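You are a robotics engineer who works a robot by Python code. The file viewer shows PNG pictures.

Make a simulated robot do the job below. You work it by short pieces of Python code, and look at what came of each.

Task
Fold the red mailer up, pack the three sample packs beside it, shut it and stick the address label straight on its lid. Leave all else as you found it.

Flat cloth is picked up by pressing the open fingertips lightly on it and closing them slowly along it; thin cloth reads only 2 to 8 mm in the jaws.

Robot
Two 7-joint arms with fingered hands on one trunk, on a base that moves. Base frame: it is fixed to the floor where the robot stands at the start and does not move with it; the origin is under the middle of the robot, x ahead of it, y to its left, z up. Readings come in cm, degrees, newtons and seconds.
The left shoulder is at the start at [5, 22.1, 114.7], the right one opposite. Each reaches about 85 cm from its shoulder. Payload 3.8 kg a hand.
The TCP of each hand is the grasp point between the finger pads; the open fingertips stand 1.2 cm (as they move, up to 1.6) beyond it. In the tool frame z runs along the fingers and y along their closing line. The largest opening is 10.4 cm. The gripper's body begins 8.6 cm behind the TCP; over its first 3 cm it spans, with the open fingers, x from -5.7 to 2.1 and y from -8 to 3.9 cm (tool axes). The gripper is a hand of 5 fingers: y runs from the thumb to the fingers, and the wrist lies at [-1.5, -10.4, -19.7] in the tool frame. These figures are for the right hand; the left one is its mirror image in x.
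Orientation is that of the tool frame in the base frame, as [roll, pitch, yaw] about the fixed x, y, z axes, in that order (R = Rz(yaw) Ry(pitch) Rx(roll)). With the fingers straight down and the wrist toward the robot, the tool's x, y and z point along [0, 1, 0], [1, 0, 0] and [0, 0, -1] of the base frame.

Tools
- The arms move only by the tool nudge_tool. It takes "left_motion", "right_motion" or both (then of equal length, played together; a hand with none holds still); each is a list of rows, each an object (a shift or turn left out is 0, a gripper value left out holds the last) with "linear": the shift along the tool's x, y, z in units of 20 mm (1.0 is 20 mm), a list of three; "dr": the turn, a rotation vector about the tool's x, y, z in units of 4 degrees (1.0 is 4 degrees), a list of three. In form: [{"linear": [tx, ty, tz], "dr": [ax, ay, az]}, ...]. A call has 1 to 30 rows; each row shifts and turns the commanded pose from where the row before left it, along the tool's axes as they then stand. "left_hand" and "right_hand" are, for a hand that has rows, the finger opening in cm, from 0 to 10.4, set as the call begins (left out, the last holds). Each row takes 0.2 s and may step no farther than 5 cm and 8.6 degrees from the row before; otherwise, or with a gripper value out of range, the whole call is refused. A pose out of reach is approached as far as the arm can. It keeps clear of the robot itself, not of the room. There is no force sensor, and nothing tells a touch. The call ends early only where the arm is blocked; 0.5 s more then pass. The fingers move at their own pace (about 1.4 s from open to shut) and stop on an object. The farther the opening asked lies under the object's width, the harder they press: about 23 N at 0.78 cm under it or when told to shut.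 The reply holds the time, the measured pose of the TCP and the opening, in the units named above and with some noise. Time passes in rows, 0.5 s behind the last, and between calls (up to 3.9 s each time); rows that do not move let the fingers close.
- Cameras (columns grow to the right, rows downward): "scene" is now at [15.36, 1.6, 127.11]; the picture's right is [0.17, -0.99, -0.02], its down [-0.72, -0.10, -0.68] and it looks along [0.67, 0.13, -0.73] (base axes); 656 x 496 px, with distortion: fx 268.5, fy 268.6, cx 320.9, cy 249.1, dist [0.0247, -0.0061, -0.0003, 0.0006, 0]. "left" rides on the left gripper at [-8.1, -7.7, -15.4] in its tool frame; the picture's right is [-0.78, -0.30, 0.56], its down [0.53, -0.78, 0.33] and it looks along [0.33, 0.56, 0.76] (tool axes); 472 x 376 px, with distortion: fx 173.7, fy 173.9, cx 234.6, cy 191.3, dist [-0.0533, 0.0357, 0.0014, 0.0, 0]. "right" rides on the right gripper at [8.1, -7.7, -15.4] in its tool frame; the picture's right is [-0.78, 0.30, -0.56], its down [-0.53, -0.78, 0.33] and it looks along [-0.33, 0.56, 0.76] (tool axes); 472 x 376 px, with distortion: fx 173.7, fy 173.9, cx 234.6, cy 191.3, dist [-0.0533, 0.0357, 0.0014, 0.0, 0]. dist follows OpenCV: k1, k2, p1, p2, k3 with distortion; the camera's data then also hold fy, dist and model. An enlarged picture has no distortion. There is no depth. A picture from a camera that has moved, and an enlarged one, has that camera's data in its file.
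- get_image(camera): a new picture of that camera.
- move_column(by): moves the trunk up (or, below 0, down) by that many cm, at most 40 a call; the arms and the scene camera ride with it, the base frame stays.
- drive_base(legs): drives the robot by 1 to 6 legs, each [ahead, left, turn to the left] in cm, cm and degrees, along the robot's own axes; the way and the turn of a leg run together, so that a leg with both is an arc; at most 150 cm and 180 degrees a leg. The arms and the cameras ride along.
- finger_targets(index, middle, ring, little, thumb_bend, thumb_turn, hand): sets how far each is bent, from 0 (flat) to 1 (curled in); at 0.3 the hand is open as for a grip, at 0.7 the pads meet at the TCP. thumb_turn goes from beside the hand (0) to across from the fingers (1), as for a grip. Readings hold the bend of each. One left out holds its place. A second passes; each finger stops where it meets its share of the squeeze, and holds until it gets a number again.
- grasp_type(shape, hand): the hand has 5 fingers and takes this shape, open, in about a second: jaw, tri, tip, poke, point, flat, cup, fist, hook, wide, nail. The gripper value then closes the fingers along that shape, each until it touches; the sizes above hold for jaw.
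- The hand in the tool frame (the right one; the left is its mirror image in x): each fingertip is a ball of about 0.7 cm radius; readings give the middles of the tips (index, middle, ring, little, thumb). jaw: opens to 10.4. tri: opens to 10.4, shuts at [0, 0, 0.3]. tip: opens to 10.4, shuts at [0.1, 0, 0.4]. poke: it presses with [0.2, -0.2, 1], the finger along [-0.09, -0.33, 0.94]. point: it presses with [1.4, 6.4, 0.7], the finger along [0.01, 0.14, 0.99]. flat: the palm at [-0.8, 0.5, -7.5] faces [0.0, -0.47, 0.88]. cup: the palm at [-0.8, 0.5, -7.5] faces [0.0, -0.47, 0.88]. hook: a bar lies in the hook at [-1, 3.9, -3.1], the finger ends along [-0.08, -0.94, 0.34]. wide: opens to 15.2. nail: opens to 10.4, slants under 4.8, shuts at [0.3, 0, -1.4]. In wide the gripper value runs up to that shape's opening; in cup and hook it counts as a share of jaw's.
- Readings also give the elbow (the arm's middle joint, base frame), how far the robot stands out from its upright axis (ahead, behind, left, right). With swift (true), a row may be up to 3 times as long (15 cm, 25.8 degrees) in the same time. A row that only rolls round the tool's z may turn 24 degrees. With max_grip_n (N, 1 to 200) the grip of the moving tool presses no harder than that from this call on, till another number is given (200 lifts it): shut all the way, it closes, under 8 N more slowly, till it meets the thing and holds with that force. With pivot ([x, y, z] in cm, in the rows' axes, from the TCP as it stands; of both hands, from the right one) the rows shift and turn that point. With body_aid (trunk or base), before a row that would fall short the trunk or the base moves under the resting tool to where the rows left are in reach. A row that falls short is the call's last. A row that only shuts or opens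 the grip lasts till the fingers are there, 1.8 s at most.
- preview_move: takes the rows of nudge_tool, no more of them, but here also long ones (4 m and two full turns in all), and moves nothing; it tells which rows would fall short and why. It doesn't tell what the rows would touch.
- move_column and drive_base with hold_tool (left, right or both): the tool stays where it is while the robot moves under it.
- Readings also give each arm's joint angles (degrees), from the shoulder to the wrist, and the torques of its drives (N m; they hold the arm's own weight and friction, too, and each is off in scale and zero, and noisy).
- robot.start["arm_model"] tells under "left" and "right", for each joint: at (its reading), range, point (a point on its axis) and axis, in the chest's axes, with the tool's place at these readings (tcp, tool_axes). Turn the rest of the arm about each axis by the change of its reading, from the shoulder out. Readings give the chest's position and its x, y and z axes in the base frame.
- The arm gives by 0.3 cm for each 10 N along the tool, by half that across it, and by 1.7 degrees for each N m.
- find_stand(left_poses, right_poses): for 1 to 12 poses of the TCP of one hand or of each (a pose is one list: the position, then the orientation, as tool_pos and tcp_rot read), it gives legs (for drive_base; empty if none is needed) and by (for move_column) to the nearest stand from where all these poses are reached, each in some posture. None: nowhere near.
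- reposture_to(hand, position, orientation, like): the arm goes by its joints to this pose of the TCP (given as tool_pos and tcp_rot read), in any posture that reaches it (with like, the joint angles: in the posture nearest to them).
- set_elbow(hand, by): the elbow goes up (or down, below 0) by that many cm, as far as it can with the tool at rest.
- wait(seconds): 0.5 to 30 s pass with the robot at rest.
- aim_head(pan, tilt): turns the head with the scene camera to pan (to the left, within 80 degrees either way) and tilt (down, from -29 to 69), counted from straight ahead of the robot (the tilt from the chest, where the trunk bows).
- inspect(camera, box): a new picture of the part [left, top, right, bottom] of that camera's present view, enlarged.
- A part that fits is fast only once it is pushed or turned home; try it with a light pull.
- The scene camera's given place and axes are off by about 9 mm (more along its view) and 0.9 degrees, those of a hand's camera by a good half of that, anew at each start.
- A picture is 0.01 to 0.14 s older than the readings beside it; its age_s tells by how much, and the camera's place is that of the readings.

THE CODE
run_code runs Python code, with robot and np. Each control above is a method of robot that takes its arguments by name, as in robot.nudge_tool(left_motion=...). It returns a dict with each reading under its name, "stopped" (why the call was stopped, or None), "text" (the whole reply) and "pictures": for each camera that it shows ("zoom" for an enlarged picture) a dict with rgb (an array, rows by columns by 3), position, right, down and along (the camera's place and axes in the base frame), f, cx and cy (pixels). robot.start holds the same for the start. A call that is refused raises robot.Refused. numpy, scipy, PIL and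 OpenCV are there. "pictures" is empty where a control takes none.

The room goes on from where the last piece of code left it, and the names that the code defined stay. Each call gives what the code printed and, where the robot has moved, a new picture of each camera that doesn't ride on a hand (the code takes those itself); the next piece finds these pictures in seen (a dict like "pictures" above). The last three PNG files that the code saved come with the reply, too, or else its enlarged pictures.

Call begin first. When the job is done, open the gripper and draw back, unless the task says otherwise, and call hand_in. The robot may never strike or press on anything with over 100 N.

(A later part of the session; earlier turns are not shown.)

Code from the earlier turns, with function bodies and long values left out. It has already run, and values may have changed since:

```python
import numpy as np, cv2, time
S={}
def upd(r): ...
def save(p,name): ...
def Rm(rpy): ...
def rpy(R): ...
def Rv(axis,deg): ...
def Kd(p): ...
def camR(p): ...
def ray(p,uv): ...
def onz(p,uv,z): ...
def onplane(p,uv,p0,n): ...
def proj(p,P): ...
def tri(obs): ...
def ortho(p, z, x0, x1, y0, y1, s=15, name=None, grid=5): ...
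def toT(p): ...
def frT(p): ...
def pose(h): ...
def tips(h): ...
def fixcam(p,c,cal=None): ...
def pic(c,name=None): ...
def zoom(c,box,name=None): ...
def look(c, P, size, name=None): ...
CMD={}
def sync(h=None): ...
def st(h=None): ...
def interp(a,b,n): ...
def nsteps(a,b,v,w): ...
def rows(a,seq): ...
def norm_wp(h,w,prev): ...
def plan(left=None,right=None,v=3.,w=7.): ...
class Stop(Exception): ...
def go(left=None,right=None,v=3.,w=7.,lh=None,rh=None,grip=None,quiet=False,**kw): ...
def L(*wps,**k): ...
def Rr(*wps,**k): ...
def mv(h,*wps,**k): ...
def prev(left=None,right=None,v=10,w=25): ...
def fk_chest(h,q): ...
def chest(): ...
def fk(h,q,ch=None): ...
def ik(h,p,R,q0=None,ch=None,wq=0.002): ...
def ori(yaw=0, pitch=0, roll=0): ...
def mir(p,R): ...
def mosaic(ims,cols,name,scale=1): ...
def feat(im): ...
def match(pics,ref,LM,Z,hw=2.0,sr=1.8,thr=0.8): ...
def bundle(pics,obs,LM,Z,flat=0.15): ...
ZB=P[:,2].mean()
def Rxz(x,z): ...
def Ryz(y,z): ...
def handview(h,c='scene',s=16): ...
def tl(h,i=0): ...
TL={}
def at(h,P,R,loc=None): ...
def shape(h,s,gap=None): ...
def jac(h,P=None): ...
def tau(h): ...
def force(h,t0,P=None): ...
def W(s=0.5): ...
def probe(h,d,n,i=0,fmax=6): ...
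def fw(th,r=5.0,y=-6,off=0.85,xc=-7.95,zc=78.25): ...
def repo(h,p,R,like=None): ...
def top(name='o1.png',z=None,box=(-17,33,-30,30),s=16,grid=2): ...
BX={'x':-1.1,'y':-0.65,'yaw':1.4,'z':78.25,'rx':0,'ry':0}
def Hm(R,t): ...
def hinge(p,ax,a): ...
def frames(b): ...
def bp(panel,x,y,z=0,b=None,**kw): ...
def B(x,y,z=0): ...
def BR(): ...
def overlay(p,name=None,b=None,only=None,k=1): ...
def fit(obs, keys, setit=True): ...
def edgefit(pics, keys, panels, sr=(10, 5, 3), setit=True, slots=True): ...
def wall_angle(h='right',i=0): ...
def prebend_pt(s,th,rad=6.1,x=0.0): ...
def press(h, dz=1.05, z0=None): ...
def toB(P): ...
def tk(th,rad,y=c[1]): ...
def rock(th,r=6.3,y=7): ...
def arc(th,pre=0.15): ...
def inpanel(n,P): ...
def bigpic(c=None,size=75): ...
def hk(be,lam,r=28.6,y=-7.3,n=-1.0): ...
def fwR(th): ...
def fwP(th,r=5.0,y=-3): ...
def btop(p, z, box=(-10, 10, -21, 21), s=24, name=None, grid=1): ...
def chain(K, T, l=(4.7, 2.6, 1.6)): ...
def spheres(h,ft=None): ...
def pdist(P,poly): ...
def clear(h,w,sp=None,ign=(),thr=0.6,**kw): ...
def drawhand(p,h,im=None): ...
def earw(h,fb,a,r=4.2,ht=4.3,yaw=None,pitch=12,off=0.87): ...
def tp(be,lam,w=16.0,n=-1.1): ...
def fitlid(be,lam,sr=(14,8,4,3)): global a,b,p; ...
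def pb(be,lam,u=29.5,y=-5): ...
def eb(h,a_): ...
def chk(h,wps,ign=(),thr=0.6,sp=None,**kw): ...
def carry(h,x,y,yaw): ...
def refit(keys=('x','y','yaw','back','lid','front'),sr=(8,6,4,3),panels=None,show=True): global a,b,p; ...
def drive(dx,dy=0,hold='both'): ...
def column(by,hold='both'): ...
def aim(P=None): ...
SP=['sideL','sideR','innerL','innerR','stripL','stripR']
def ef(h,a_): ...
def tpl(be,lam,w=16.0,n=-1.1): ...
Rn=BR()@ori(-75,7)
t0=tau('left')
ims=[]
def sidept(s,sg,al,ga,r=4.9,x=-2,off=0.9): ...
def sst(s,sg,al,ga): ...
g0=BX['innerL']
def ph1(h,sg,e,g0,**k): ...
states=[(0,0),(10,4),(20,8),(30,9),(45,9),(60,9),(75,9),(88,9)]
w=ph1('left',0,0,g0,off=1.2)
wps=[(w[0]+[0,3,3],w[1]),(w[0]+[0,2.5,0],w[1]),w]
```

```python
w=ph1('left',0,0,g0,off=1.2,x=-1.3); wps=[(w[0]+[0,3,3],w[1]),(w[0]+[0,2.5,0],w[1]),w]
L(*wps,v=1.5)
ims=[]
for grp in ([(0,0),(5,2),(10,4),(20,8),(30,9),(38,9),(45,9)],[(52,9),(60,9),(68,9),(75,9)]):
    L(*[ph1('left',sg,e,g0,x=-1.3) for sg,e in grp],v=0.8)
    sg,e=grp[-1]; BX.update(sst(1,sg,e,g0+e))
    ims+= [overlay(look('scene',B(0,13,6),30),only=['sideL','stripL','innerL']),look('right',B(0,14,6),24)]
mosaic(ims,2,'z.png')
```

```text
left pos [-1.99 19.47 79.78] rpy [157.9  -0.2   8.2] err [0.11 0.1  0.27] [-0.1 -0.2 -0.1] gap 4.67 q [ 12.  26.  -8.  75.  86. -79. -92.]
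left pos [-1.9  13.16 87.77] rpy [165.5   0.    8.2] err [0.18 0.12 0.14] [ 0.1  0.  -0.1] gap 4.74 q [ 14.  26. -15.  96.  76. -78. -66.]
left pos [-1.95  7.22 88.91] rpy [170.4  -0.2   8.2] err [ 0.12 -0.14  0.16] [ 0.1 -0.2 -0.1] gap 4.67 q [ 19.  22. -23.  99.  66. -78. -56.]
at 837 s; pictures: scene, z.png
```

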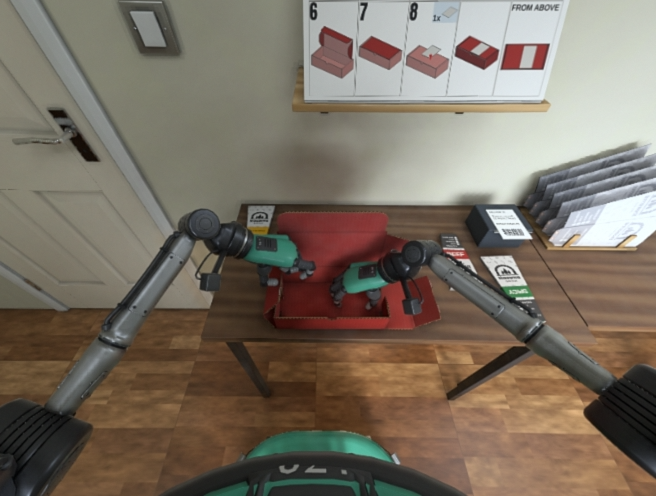

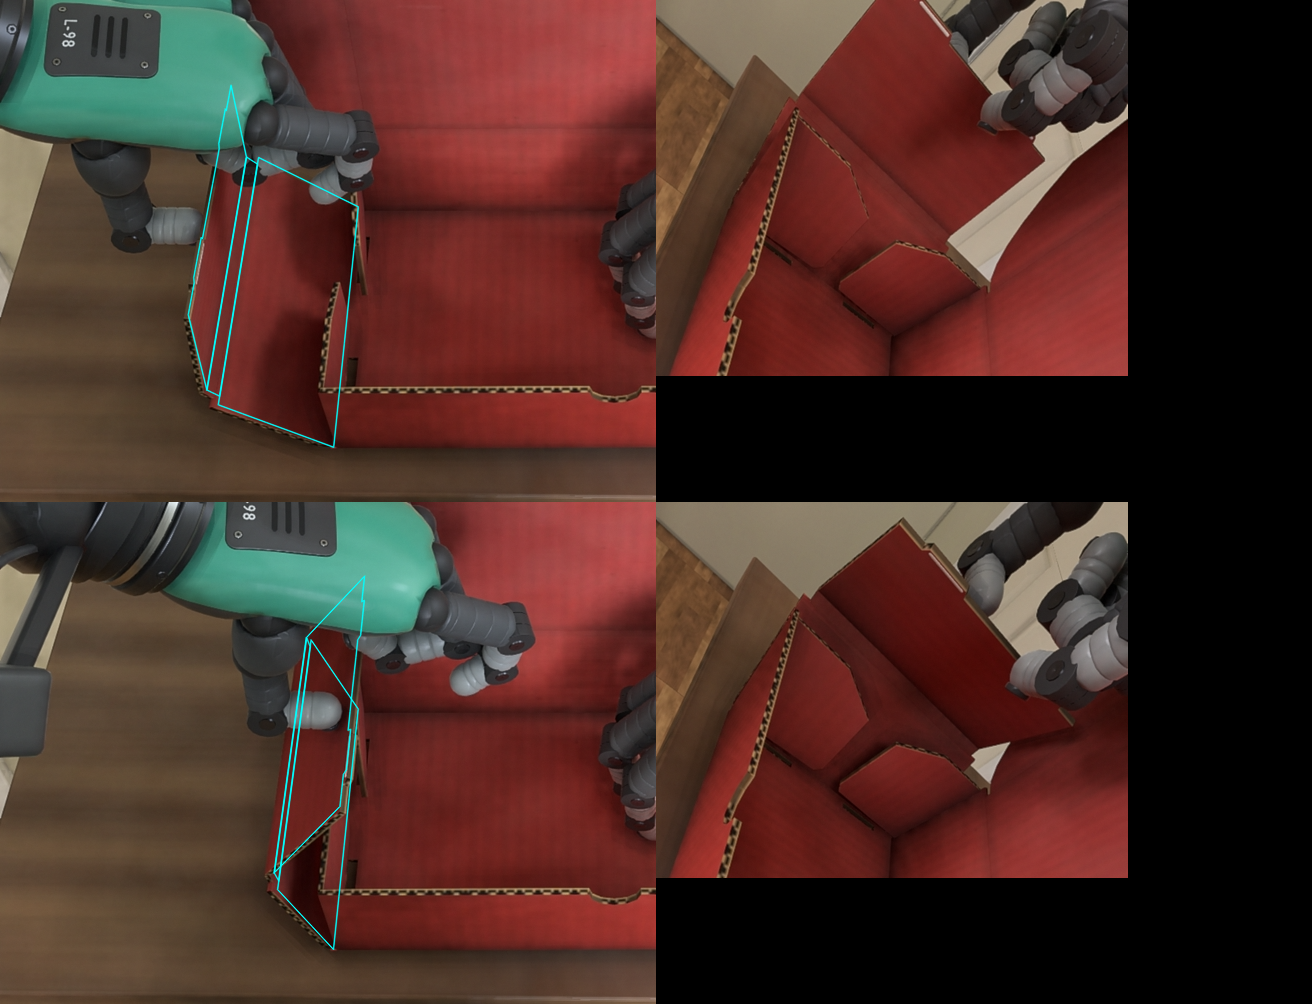

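```python
L(*[ph1('left',sg,e,g0,x=-1.3) for sg,e in [(82,9),(88,9),(90,11),(90,14)]],v=0.7)
BX.update(sst(1,90,14,g0+14))
ims=[overlay(look('scene',B(0,13,6),30),only=['sideL','stripL','innerL']),look('right',B(0,14,6),24)]
L(*[ph1('left',sg,e,g0,x=-1.3) for sg,e in [(82,9),(72,6),(62,3),(52,0)]],v=1)
L(CMD['left'][0]+[0,5,2.5],CMD['left'][0]+[0,13,3],v=1.5)
p=look('scene',B(0,13,6),30); a=look('right',B(0,14,6),24); ims+=[p,a]
mosaic(ims,2,'z.png')
```

```text
left pos [-1.99  3.85 87.63] rpy [172.1  -0.2   8.1] err [0.06 0.1  0.03] [ 0.1 -0.2 -0.2] gap 4.69 q [ 21.  19. -27.  97.  61. -76. -53.]
left pos [-1.79 13.43 87.87] rpy [166.7  -0.2   8.3] err [ 0.3  -0.    0.02] [ 0.2 -0.2  0. ] gap 4.71 q [ 15.  27. -15.  96.  75. -79. -66.]
left pos [-2.08 26.49 90.85] rpy [166.6  -0.2   8.3] err [ 0.01  0.06 -0.  ] [ 0.1 -0.2  0. ] gap 4.71 q [ 13.  38.  -2.  92.  87. -88. -75.]
at 844 s; pictures: scene, z.png
```

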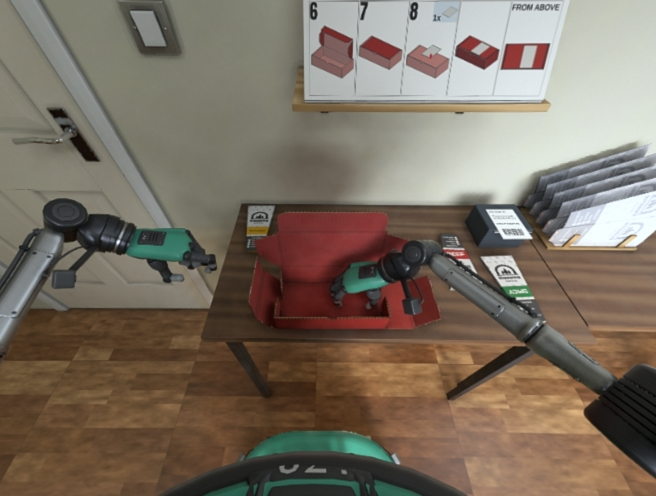

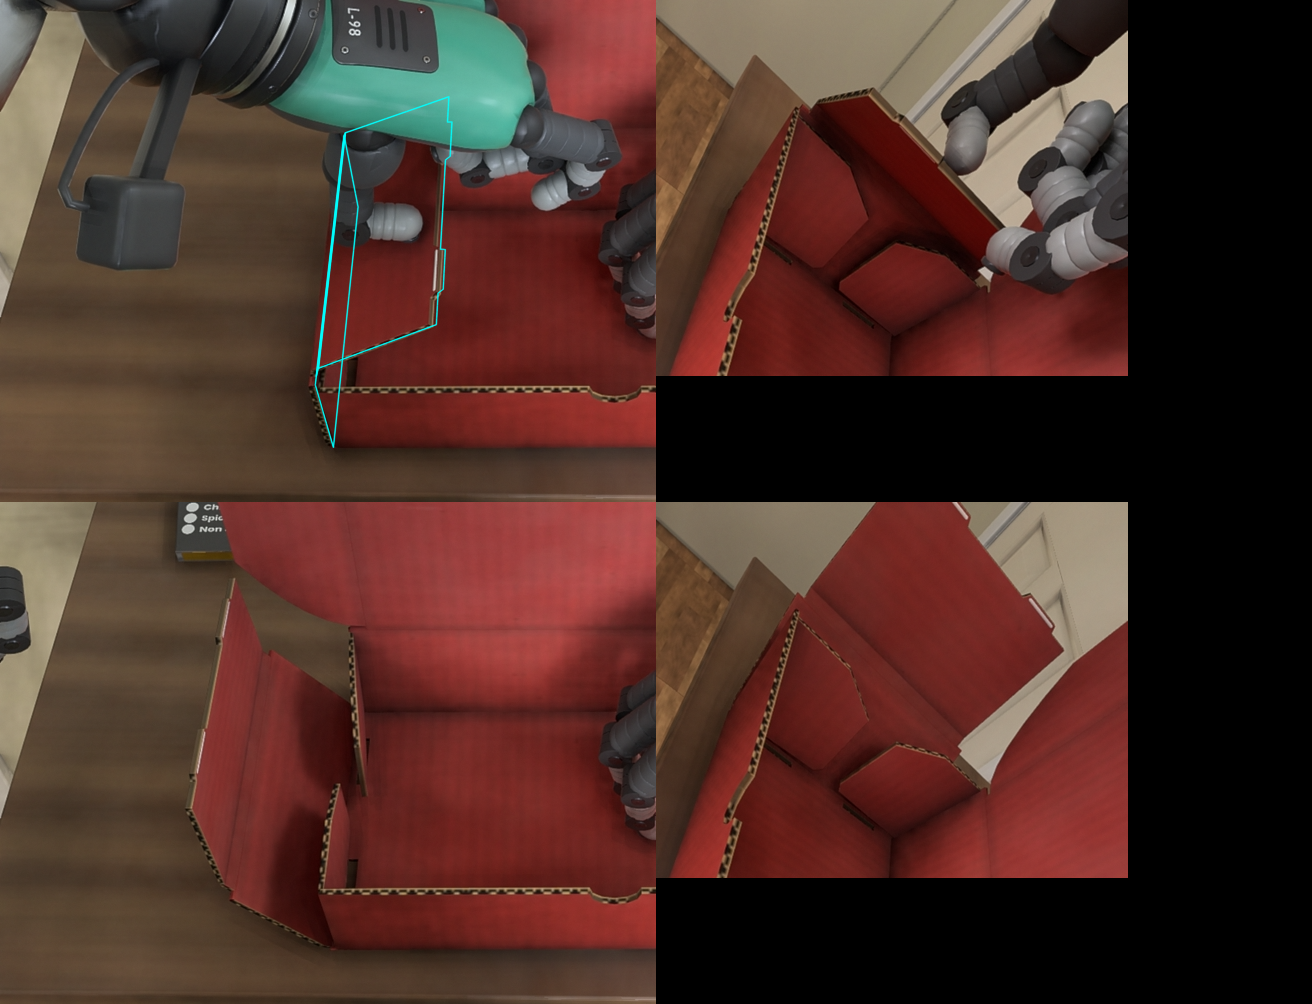

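```python
BX.update(sideL=55,stripL=2,innerL=30)
fit([(p,(233,397),'sideL',-6.55,19.15),(p,(189,305),'innerL',-5.85,25.95),(p,(234,77),'innerL',5.85,25.95)],['sideL','innerL'])
shape('left','jaw',6.5)
def jawtips(h,g):
    m=np.array([1,1,1.]) if h=='right' else np.array([-1,1,1.])
    u=np.clip(g/10.4,0,1)
    o=np.array([[0.6,5.9,0.3],[-1.1,5.9,0.4],[-2.8,6,0],[-4.3,5.7,-1.9],[0,-6,0.2]]); c=np.array([[0.6,0.7,0.4],[-1.1,0.7,0.4],[-2.7,0.8,0],[-4.2,1,-1.0],[0,-0.8,0.3]])
    return (c+(o-c)*u)*m
def roll(h,sg,rel,r=4.6,x=-1.2,gap=None,pitch=None,tz=4.3,yaw=88):
    s=1 if h=='left' else -1; al=np.interp(rel,[30,50,90,180],[2,10,40,90]); ga=rel-al
    F=toB(sidept(s,sg,al,ga,r=r,x=x,off=0.87))
    if gap is None:
        T=np.array([x,s*13.78,tz]); d=F-T; gap=np.hypot(d[1],d[2])-1.5; pitch=np.degrees(np.arctan2(d[2],-s*d[1]))
    R=BR()@ori(-s*yaw,pitch); ft=jawtips(h,gap); loc=np.array([0,ft[0,1],0.35])
    return at(h,B(*F),R,loc),gap,pitch,sst(s,sg,al,ga)
plan1=[(50,32,5.5,18),(60,38,5.5,18),(75,45,5.5,20),(88,50,5.5,22),(90,65,5.5,26),(90,78,5.5,28)]
plan2=[(90,4.5),(105,4.3),(120,4.2),(135,4.0),(150,3.6),(162,3.2),(172,2.8),(180,2.6)]
for sg,rel,g,pt in plan1:
    w,g,pt,stt=roll('left',sg,rel,gap=g,pitch=pt); print(sg,rel,toB(w[0]),round(g,1),round(pt),clear('left',w,sp=spheres('left',jawtips('left',g)),**stt))
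for rel,tz in plan2:
    w,g,pt,stt=roll('left',90,rel,tz=tz); print(rel,toB(w[0]),round(g,1),round(pt),clear('left',w,sp=spheres('left',jawtips('left',g)),**stt))
```

```text
{'sideL': np.float64(53.92), 'innerL': np.float64(32.49)} res cm [-0.03  0.01  0.05  0.02 -0.05 -0.09]
left jaw [[-0.66, 3.99, 0.51], [1.1, 3.97, 0.42], [2.67, 4.02, -0.03], [4.21, 4.23, -1.16], [0.03, -4.01, 0.31]] 6.8
50 32 [-1.32 22.24  9.12] 5.5 18 middle2/innerL -0.4 middle3/innerL -0.3 ring2/innerL -0.3 ring3/innerL -0.3 index2/innerL -0.3 index3/innerL -0.2 little3/innerL 0.2
60 38 [-1.32 19.92 10.08] 5.5 18 index3/innerL 0.0 middle3/innerL 0.0 middle2/innerL 0.1 ring3/innerL 0.1 ring2/innerL 0.1 index2/innerL 0.2
75 45 [-1.32 16.39 10.4 ] 5.5 20 index3/innerL 0.0 middle3/innerL 0.0 ring3/innerL 0.3
88 50 [-1.32 13.46  9.8 ] 5.5 22 middle3/innerL -0.0 index3/innerL 0.0 ring3/innerL 0.4
90 65 [-1.31 12.03  8.53] 5.5 26 middle3/innerL -0.0 index3/innerL 0.0 ring3/innerL 0.4
90 78 [-1.31 11.35  7.44] 5.5 28 middle3/innerL -0.0 index3/innerL 0.0 ring3/innerL 0.4
90 [-1.31 10.89  6.45] 5.3 28 middle3/innerL -0.0 index3/innerL 0.0 thumb3/sideL 0.1 thumb3/earFL 0.4 ring3/innerL 0.4
105 [-1.31 10.77  5.72] 5.0 19 middle3/innerL -0.0 index3/innerL 0.0 thumb3/sideL 0.1 ring3/innerL 0.3 thumb3/earFL 0.4
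120 [-1.3  10.8   5.04] 4.6 9 middle3/innerL -0.0 index3/innerL 0.0 thumb3/sideL 0.0 ring3/innerL 0.3 thumb3/earFL 0.3
135 [-1.29 10.99  4.34] 4.0 0 middle3/innerL -0.0 thumb3/sideL 0.0 index3/innerL 0.0 ring3/innerL 0.3 thumb3/earFL 0.3
150 [-1.28 11.33  3.62] 3.2 -8 middle3/innerL -0.0 thumb3/sideL 0.0 index3/innerL 0.0 ring3/innerL 0.2 thumb3/earFL 0.3
162 [-1.26 11.69  3.09] 2.5 -13 middle3/innerL -0.0 thumb3/sideL 0.0 index3/innerL 0.0 ring3/innerL 0.2 thumb3/earFL 0.3 thumb2/stripL 0.4 thumb2/sideL 0.4
172 [-1.25 12.05  2.69] 1.8 -15 middle3/innerL -0.0 thumb3/sideL 0.0 index3/innerL 0.0 ring3/innerL 0.2 thumb2/sideL 0.3 thumb2/stripL 0.3 thumb3/earFL 0.3
180 [-1.24 12.34  2.46] 1.2 -19 middle3/innerL -0.0 thumb2/sideL -0.0 thumb2/stripL -0.0 thumb3/sideL 0.0 index3/innerL 0.0 ring3/earBL 0.0 ring3/innerL 0.1
at 848 s; pictures: scene
```

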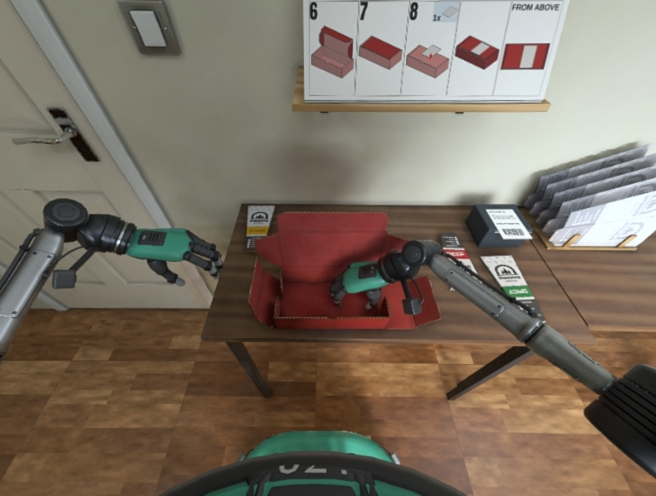

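```python
L(None,lh=5.4,quiet=True)
w=roll('left',42,32,gap=5.4,pitch=18)[0]
seq=[roll('left',sg,rel,gap=5.4,pitch=pt)[0] for sg,rel,g,pt in plan1]+[roll('left',90,90,gap=5.4,pitch=28)[0]]
prev(left=[w]+seq)
L(w,v=2); L(*seq,v=0.8)
BX.update(roll('left',90,90)[3])
def sideview(s,name='z.png'):
    n='L' if s>0 else 'R'; p=look('scene',B(0,s*11,4),24)
    ims=[p,overlay(p,only=['side'+n,'strip'+n,'inner'+n]),look('right' if s>0 else 'left',B(0,s*12,4),20),look('left' if s>0 else 'right',B(0,s*12,3),22)]
    mosaic(ims,2,name)
sideview(1)
```

```text
every row is in reach
left fingertips at the last pose, as now bent (base frame): [[44.1, 28.0, 86.1], [45.7, 28.7, 86.1], [47.1, 29.4, 86.5], [48.3, 30.4, 87.6], [42.2, 33.8, 82.9]]
left pos [-2.44 21.39 86.66] rpy [161.8   0.    2.3] err [ 0.25 -0.11  0.2 ] [-0.2 -0.   0. ] gap 5.34 q [ 14.  32.  -8.  85.  87. -87. -83.]
left pos [-2.52  8.85 85.  ] rpy [152.   -0.1   2.3] err [ 0.11 -0.08  0.29] [ 0.  -0.1  0. ] gap 5.39 q [ 14.  20. -14.  84.  86. -78. -83.]
at 855 s; pictures: scene, z.png
```

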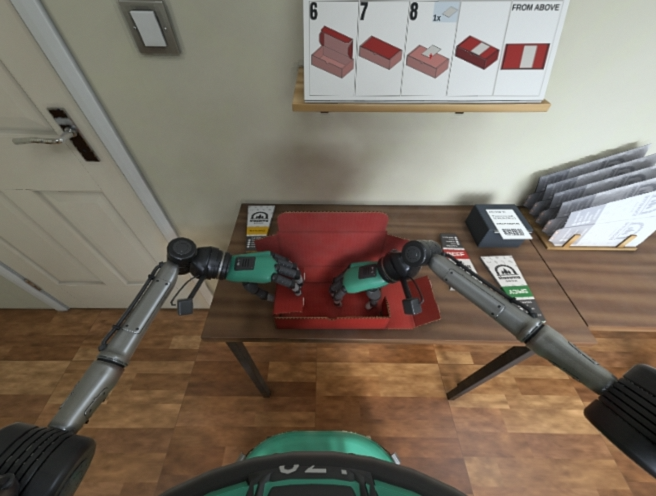

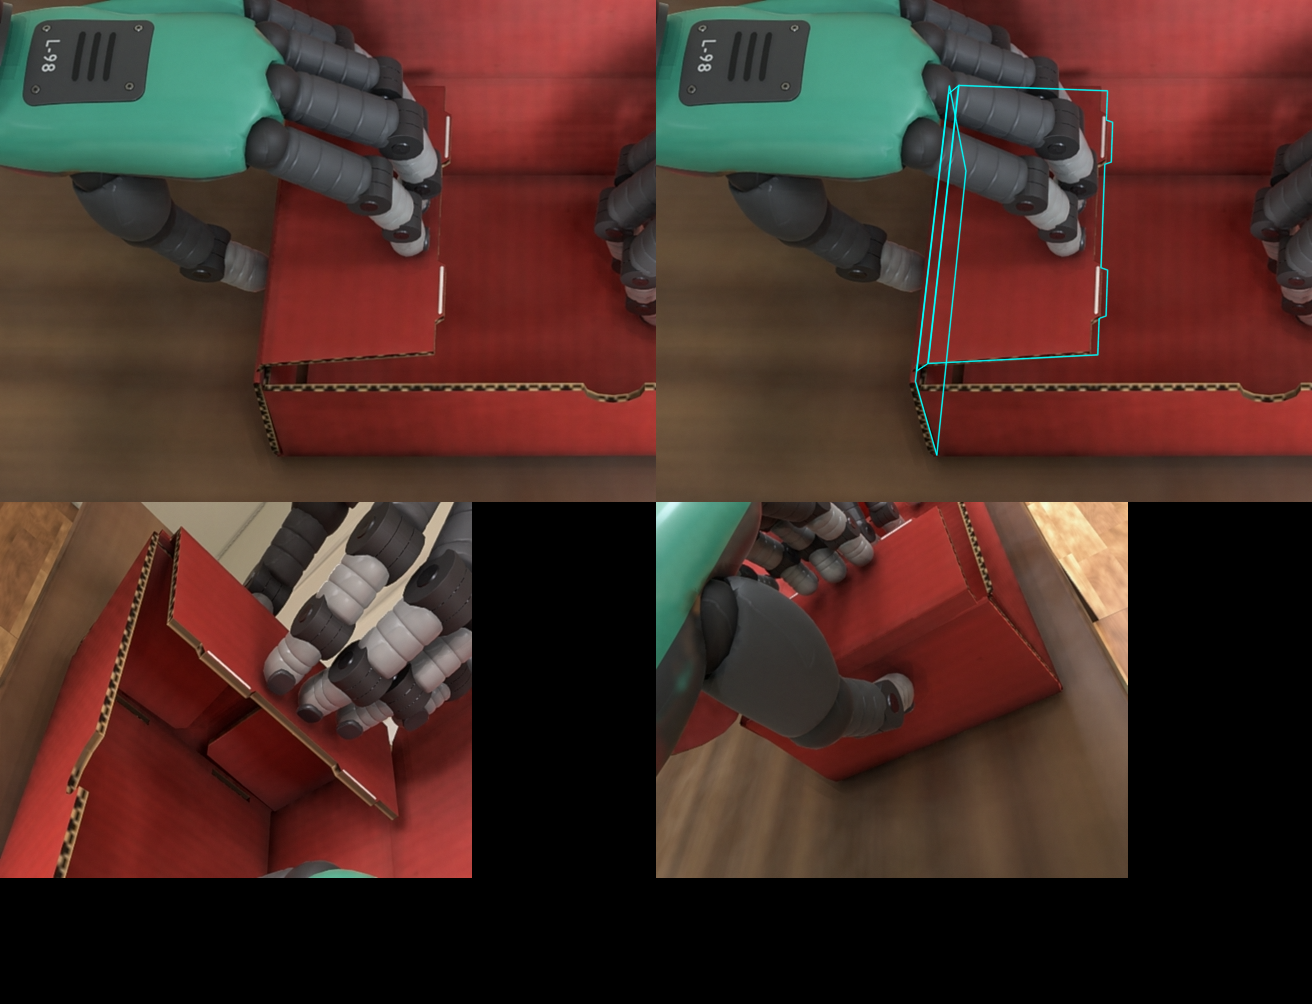

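```python
def rollstep(h,rel,tz,r=4.3,sq=0.15):
    w,g,pt,stt=roll(h,90,rel,tz=tz,r=r); g=max(g-sq,0)
    go(**{h:[w],h[0]+'h':g},v=0.4,w=3,quiet=True); BX.update(stt)
    print(rel,'gap',round(g,1),S[h+'_finger_gap'],'pitch',round(pt),'idx',toB(tips(h)[0]),'th',toB(tips(h)[4]))
for rel,tz in [(103,4.4),(116,4.3),(128,4.2),(140,4.0),(152,3.6)]: rollstep('left',rel,tz)
sideview(1)
```

```text
103 gap 4.6 4.61 pitch 21 idx [-1.64  8.16  6.86] th [-1.2  13.75  4.8 ]
116 gap 4.3 4.28 pitch 13 idx [-1.7   8.47  5.83] th [-1.21 13.82  4.73]
128 gap 3.9 3.87 pitch 5 idx [-1.8   8.94  4.89] th [-1.39 13.86  4.57]
140 gap 3.4 3.35 pitch -2 idx [-1.74  9.12  4.07] th [-1.26 13.8   4.43]
152 gap 2.8 2.51 pitch -6 idx [-1.67 10.28  3.75] th [-1.2  13.5   4.21]
at 861 s; pictures: scene, z.png
```

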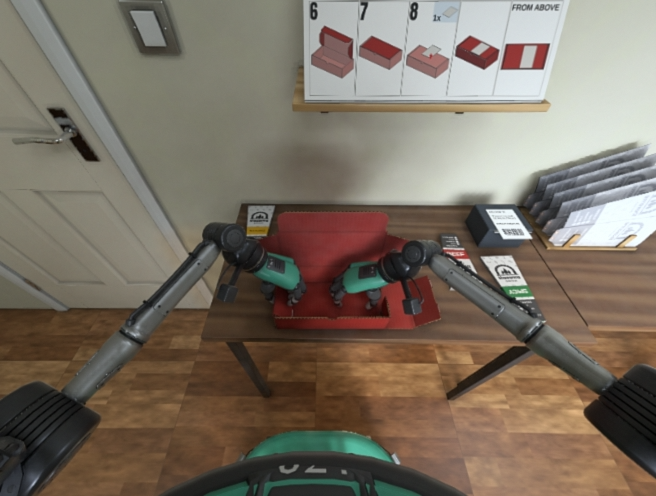

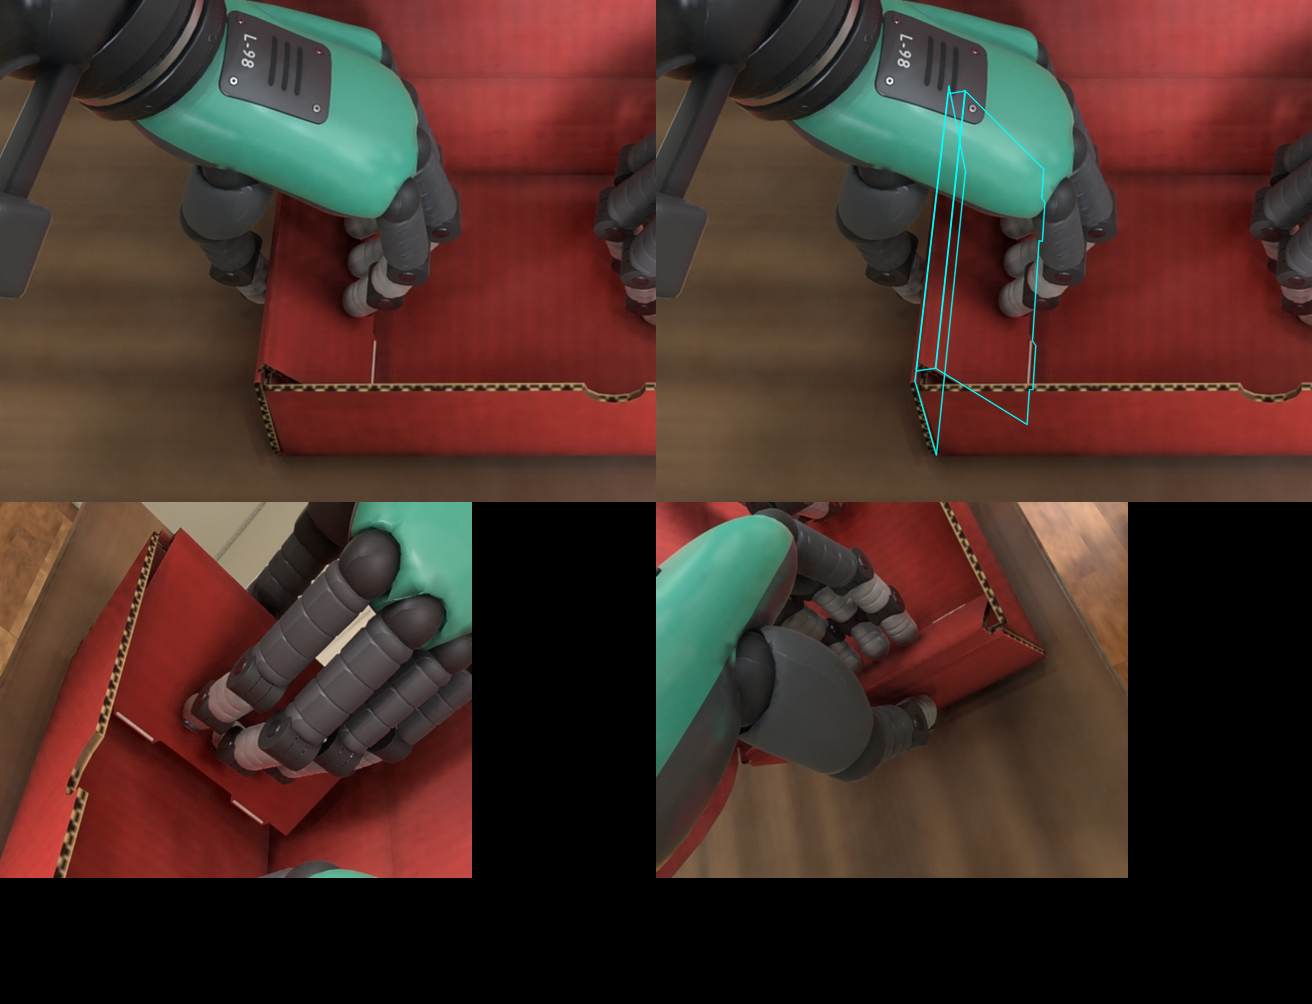

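```python
for rel,tz in [(162,2.9),(171,2.6)]: rollstep('left',rel,tz,r=4.4)
m1=look('right',B(0,12,2),16)
w=(B(-1.2,12.45,2.5),BR()@ori(-88,-3))
L(w,lh=0.9,v=0.3,w=3); W(0.5); print(S['left_finger_gap'],toB(tips('left')[0]),toB(tips('left')[4]))
L(None,None,lh=0); W(1); print(S['left_finger_gap'],toB(tips('left')[0]),toB(tips('left')[4]))
BX.update(sst(1,90,90,90))
sideview(1); save(m1,'z2.png')
```

```text
162 gap 2.2 2.23 pitch -6 idx [-1.7  10.7   3.12] th [-1.28 13.74  3.6 ]
171 gap 1.6 1.88 pitch -8 idx [-1.7  10.98  2.77] th [-1.24 13.7   3.28]
left pos [-2.51 10.55 81.27] rpy [-177.    -0.3    2.2] err [0.02 0.11 0.52] [ 0.  -0.3 -0.1] gap 1.62 q [ 21.  23. -30.  90.  59. -79. -63.]
1.61 [-1.68 11.42  2.64] [-1.25 13.68  2.95]
left pos [-2.51 10.58 81.23] rpy [-177.    -0.2    2.3] err [0.02 0.14 0.48] [ 0.  -0.2  0. ] gap 1.53 q [ 21.  23. -30.  89.  59. -79. -62.]
1.53 [-1.76 11.57  2.62] [-1.24 13.7   2.93]
at 866 s; pictures: scene, z.png, z2.png
```

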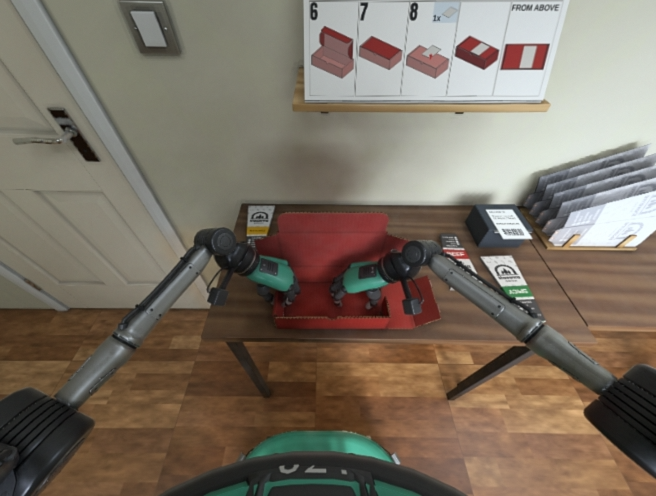

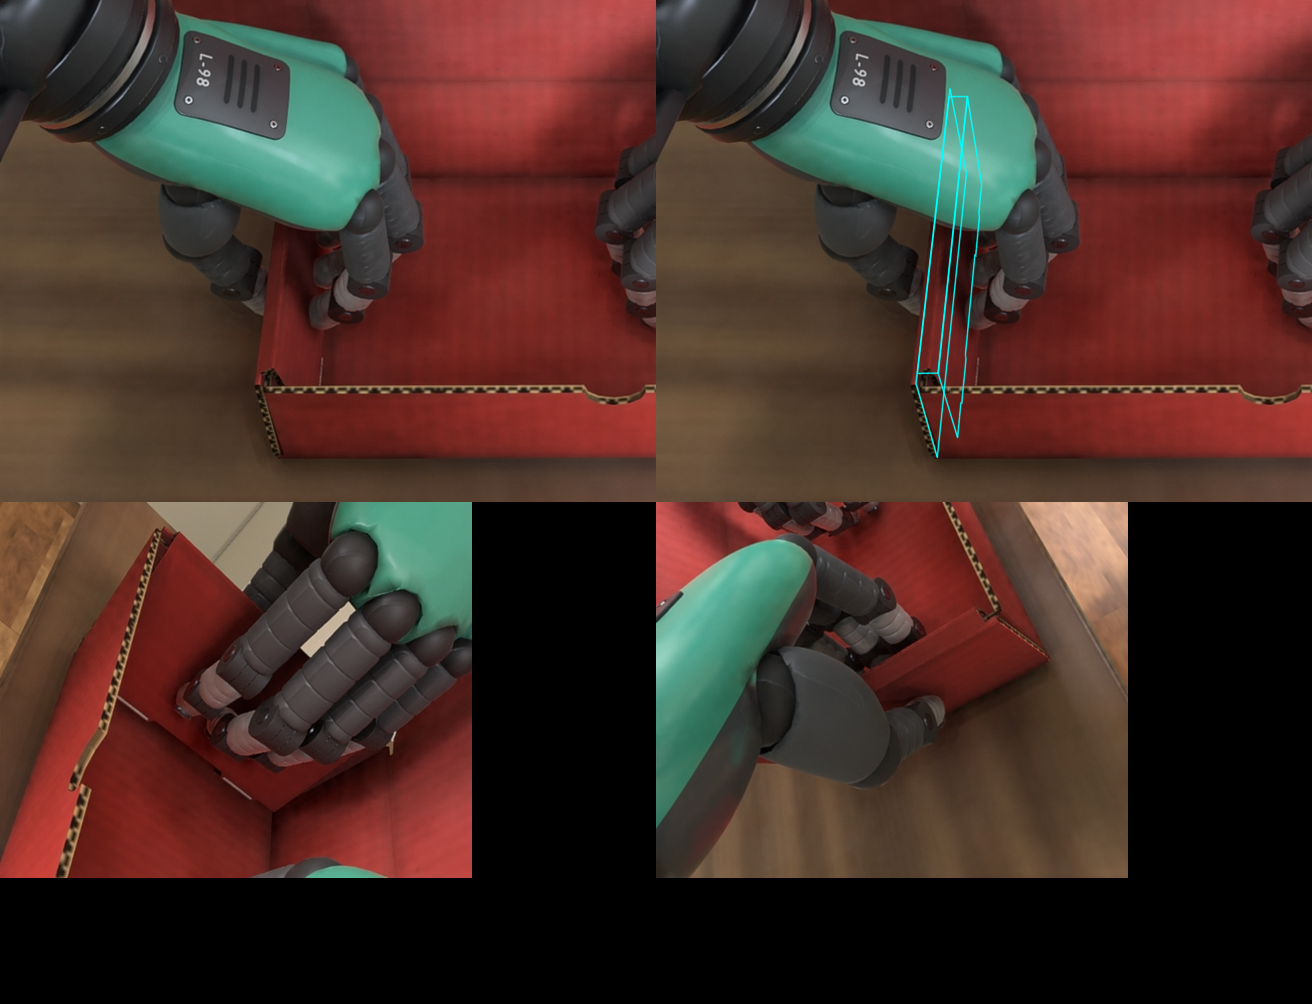

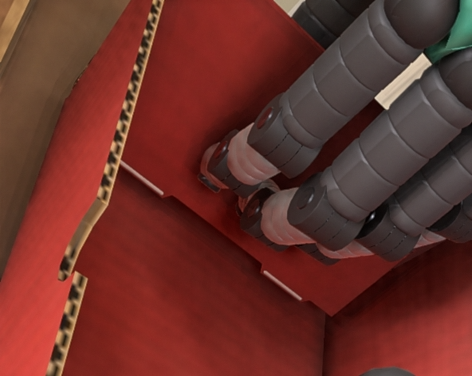

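```python
p=look('scene',B(-2,12,2),10); a=look('right',B(3.3,12,0.3),6); b=look('right',B(-3.3,12,0.3),6); c=look('left',B(-6,12.4,6),5)
mosaic([p,overlay(p,only=['innerL','stripL','base']),a,overlay(a,only=['innerL','stripL','base']),b,c],2,'z.png')
print(S['left_fingertips'])
```

```text
[[-0.63, 1.03, 0.3], [1.11, 1.26, 0.17], [2.88, 1.31, -0.15], [4.45, 1.23, -1.27], [-0.02, -1.09, 0.1]]
at 866 s; pictures: z.png
```

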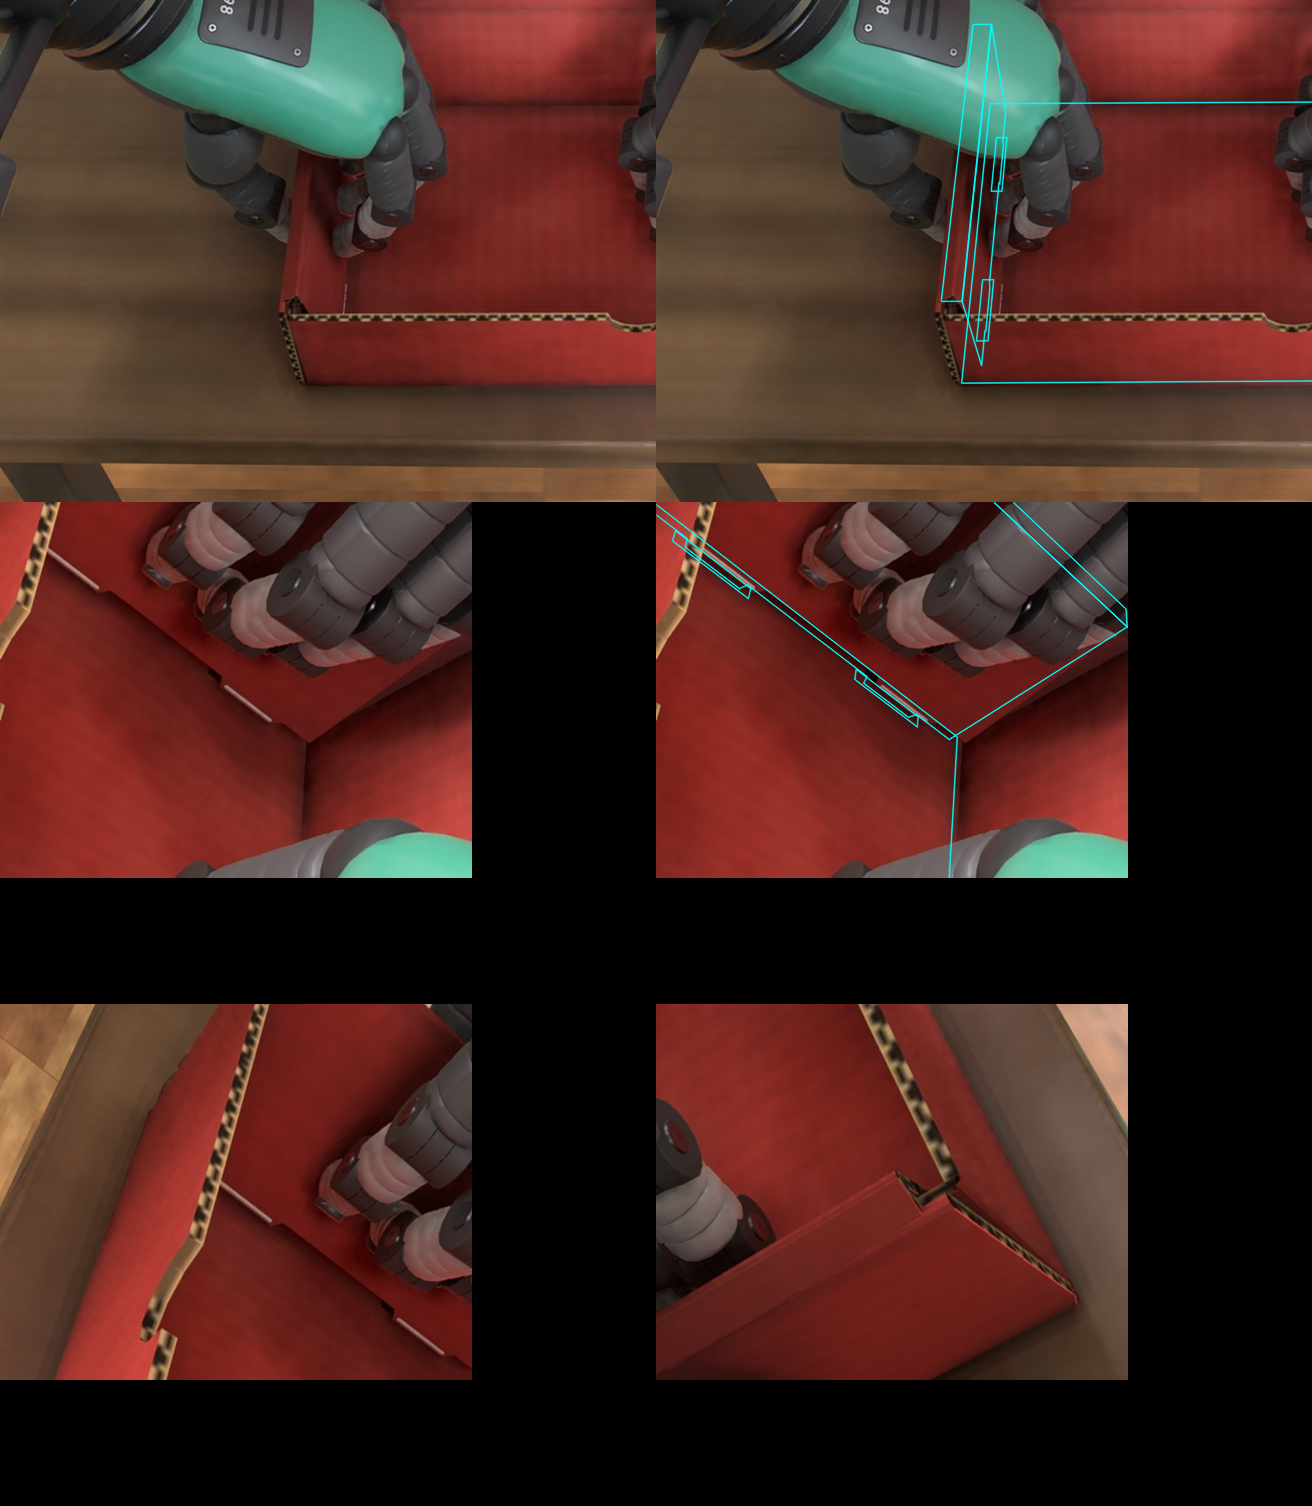

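```python
X,e=tri([(p,(346,285)),(a,(98,84))]); print(toB(X),e)
X,e=tri([(p,(294,298)),(c,(241,169))]); print('peak',toB(X),e)
X,e=tri([(p,(282,313)),(c,(292,194))]); print('outer top',toB(X),e)
for uv in [(98,84),(223,184),(271,218),(307,240),(214,174)]: print(uv,toB(onz(a,uv,ZB+0.1)),toB(onz(a,uv,ZB+0.4)))
```

```text
[-2.47 11.52  0.66] [0.16, 0.16]
peak [-6.3  12.47  6.71] [0.05, 0.05]
outer top [-6.66 12.94  6.2 ] [0.08, 0.08]
(98, 84) [-2.04 12.35  0.18] [-2.2  11.9   0.48]
(223, 184) [ 2.87 12.19  0.18] [ 2.63 11.74  0.48]
(271, 218) [ 4.93 12.31  0.18] [ 4.65 11.86  0.48]
(307, 240) [ 6.56 12.55  0.18] [ 6.24 12.1   0.48]
(214, 174) [ 2.48 12.32  0.18] [ 2.24 11.87  0.48]
at 866 s; pictures: none, as the robot has not moved
```

```python
L(CMD['left'][0]+[0,0,0.4],quiet=True)
L(None,None,lh=2.6); W(0.6); m1=look('right',B(0,12,3),18)
L(CMD['left'][0]+[0,-0.5,0],None,lh=5); W(0.6)
sideview(1); save(m1,'z2.png')
```

```text
left pos [-2.48 10.52 81.17] rpy [-177.     0.     2.5] err [0.05 0.08 0.02] [-0.  -0.   0.2] gap 2.66 q [ 21.  23. -30.  90.  59. -78. -62.]
left pos [-2.52 10.12 81.32] rpy [-177.     0.     2.5] err [0.01 0.17 0.17] [-0.  -0.   0.2] gap 5.09 q [ 21.  23. -30.  90.  58. -78. -62.]
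at 870 s; pictures: scene, z.png, z2.png
```

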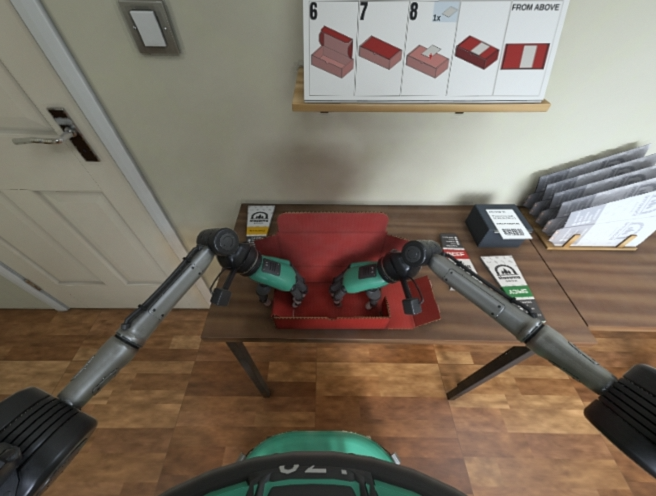

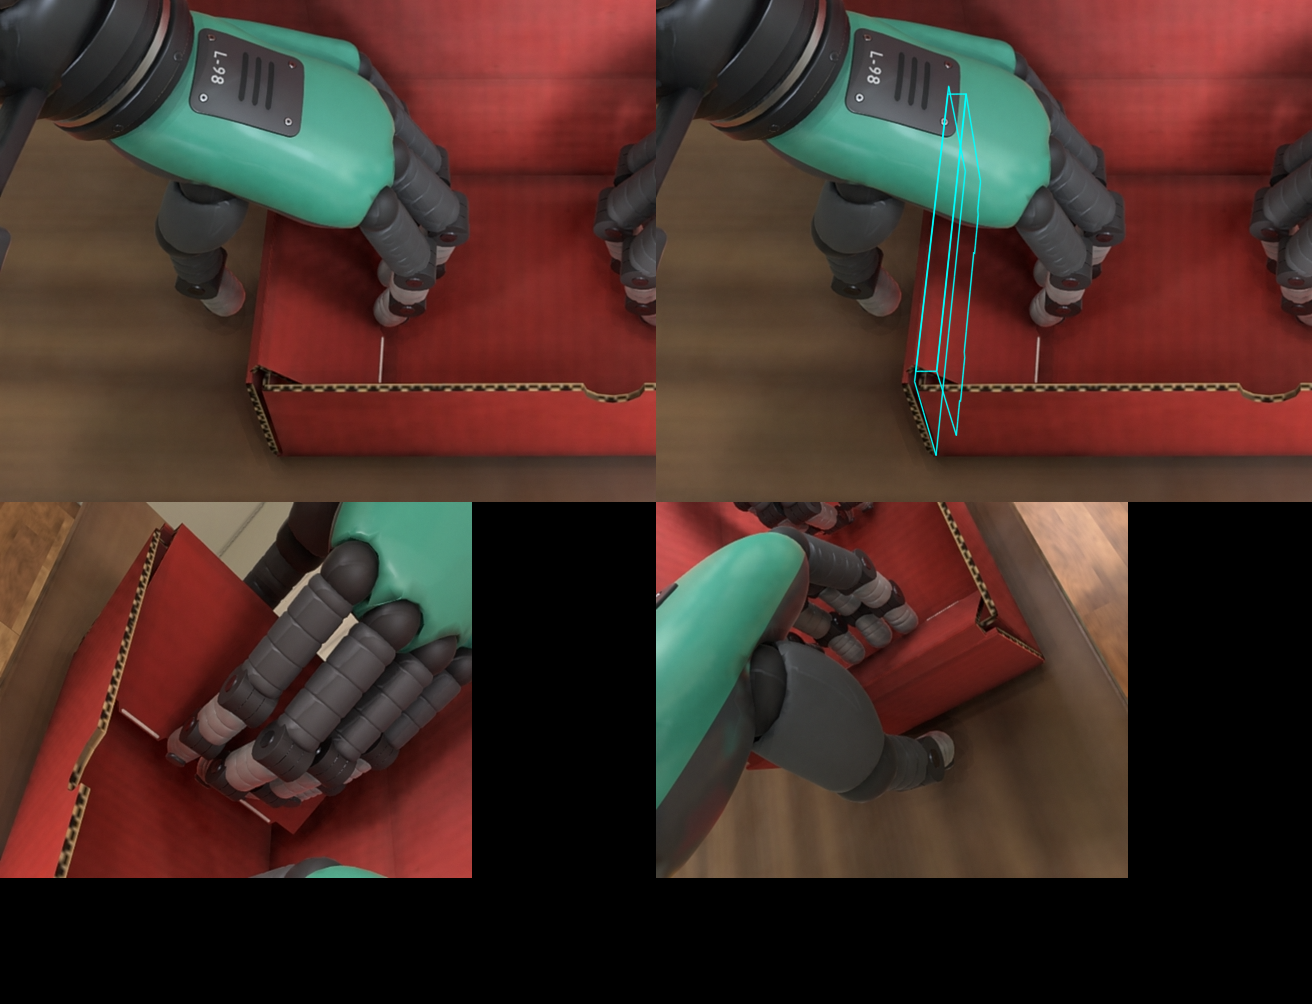

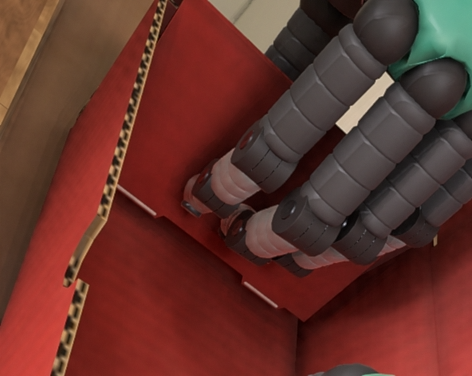

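```python
L(CMD['left'][0]+[0,-0.8,1.5],CMD['left'][0]+[0,-0.5,9],v=1.2)
L((B(-2,15,13),BR()@ori(-80,19)))
shape('left','poke')
p=look('scene',B(-2,12,5),14); a=look('right',B(0,12,5),16); c=look('left',B(-3,12.4,6),12)
mosaic([p,a,c,btop(p,6.8,(-8,8,8,16),s=30,grid=1)],2,'z.png')
```

```text
left pos [-2.42  9.55 90.19] rpy [-177.    -0.1    2.5] err [0.11 0.11 0.04] [ 0.  -0.1  0.2] gap 5.0 q [ 26.  23. -27. 100.  60. -89. -53.]
left pos [-3.13 13.01 91.28] rpy [161.   -0.5  10.6] err [0.21 0.02 0.03] [ 0.1 -0.5  0.3] gap 5.0 q [ 10.  26.  -9. 104.  78. -79. -63.]
left poke [[-0.34, -0.18, 0.12], [0.85, -0.34, -4.72], [2.54, -0.64, -5.47], [3.76, -0.83, -6.26], [-0.6, -0.38, -3.97]] 0.01
at 875 s; pictures: scene, z.png
```

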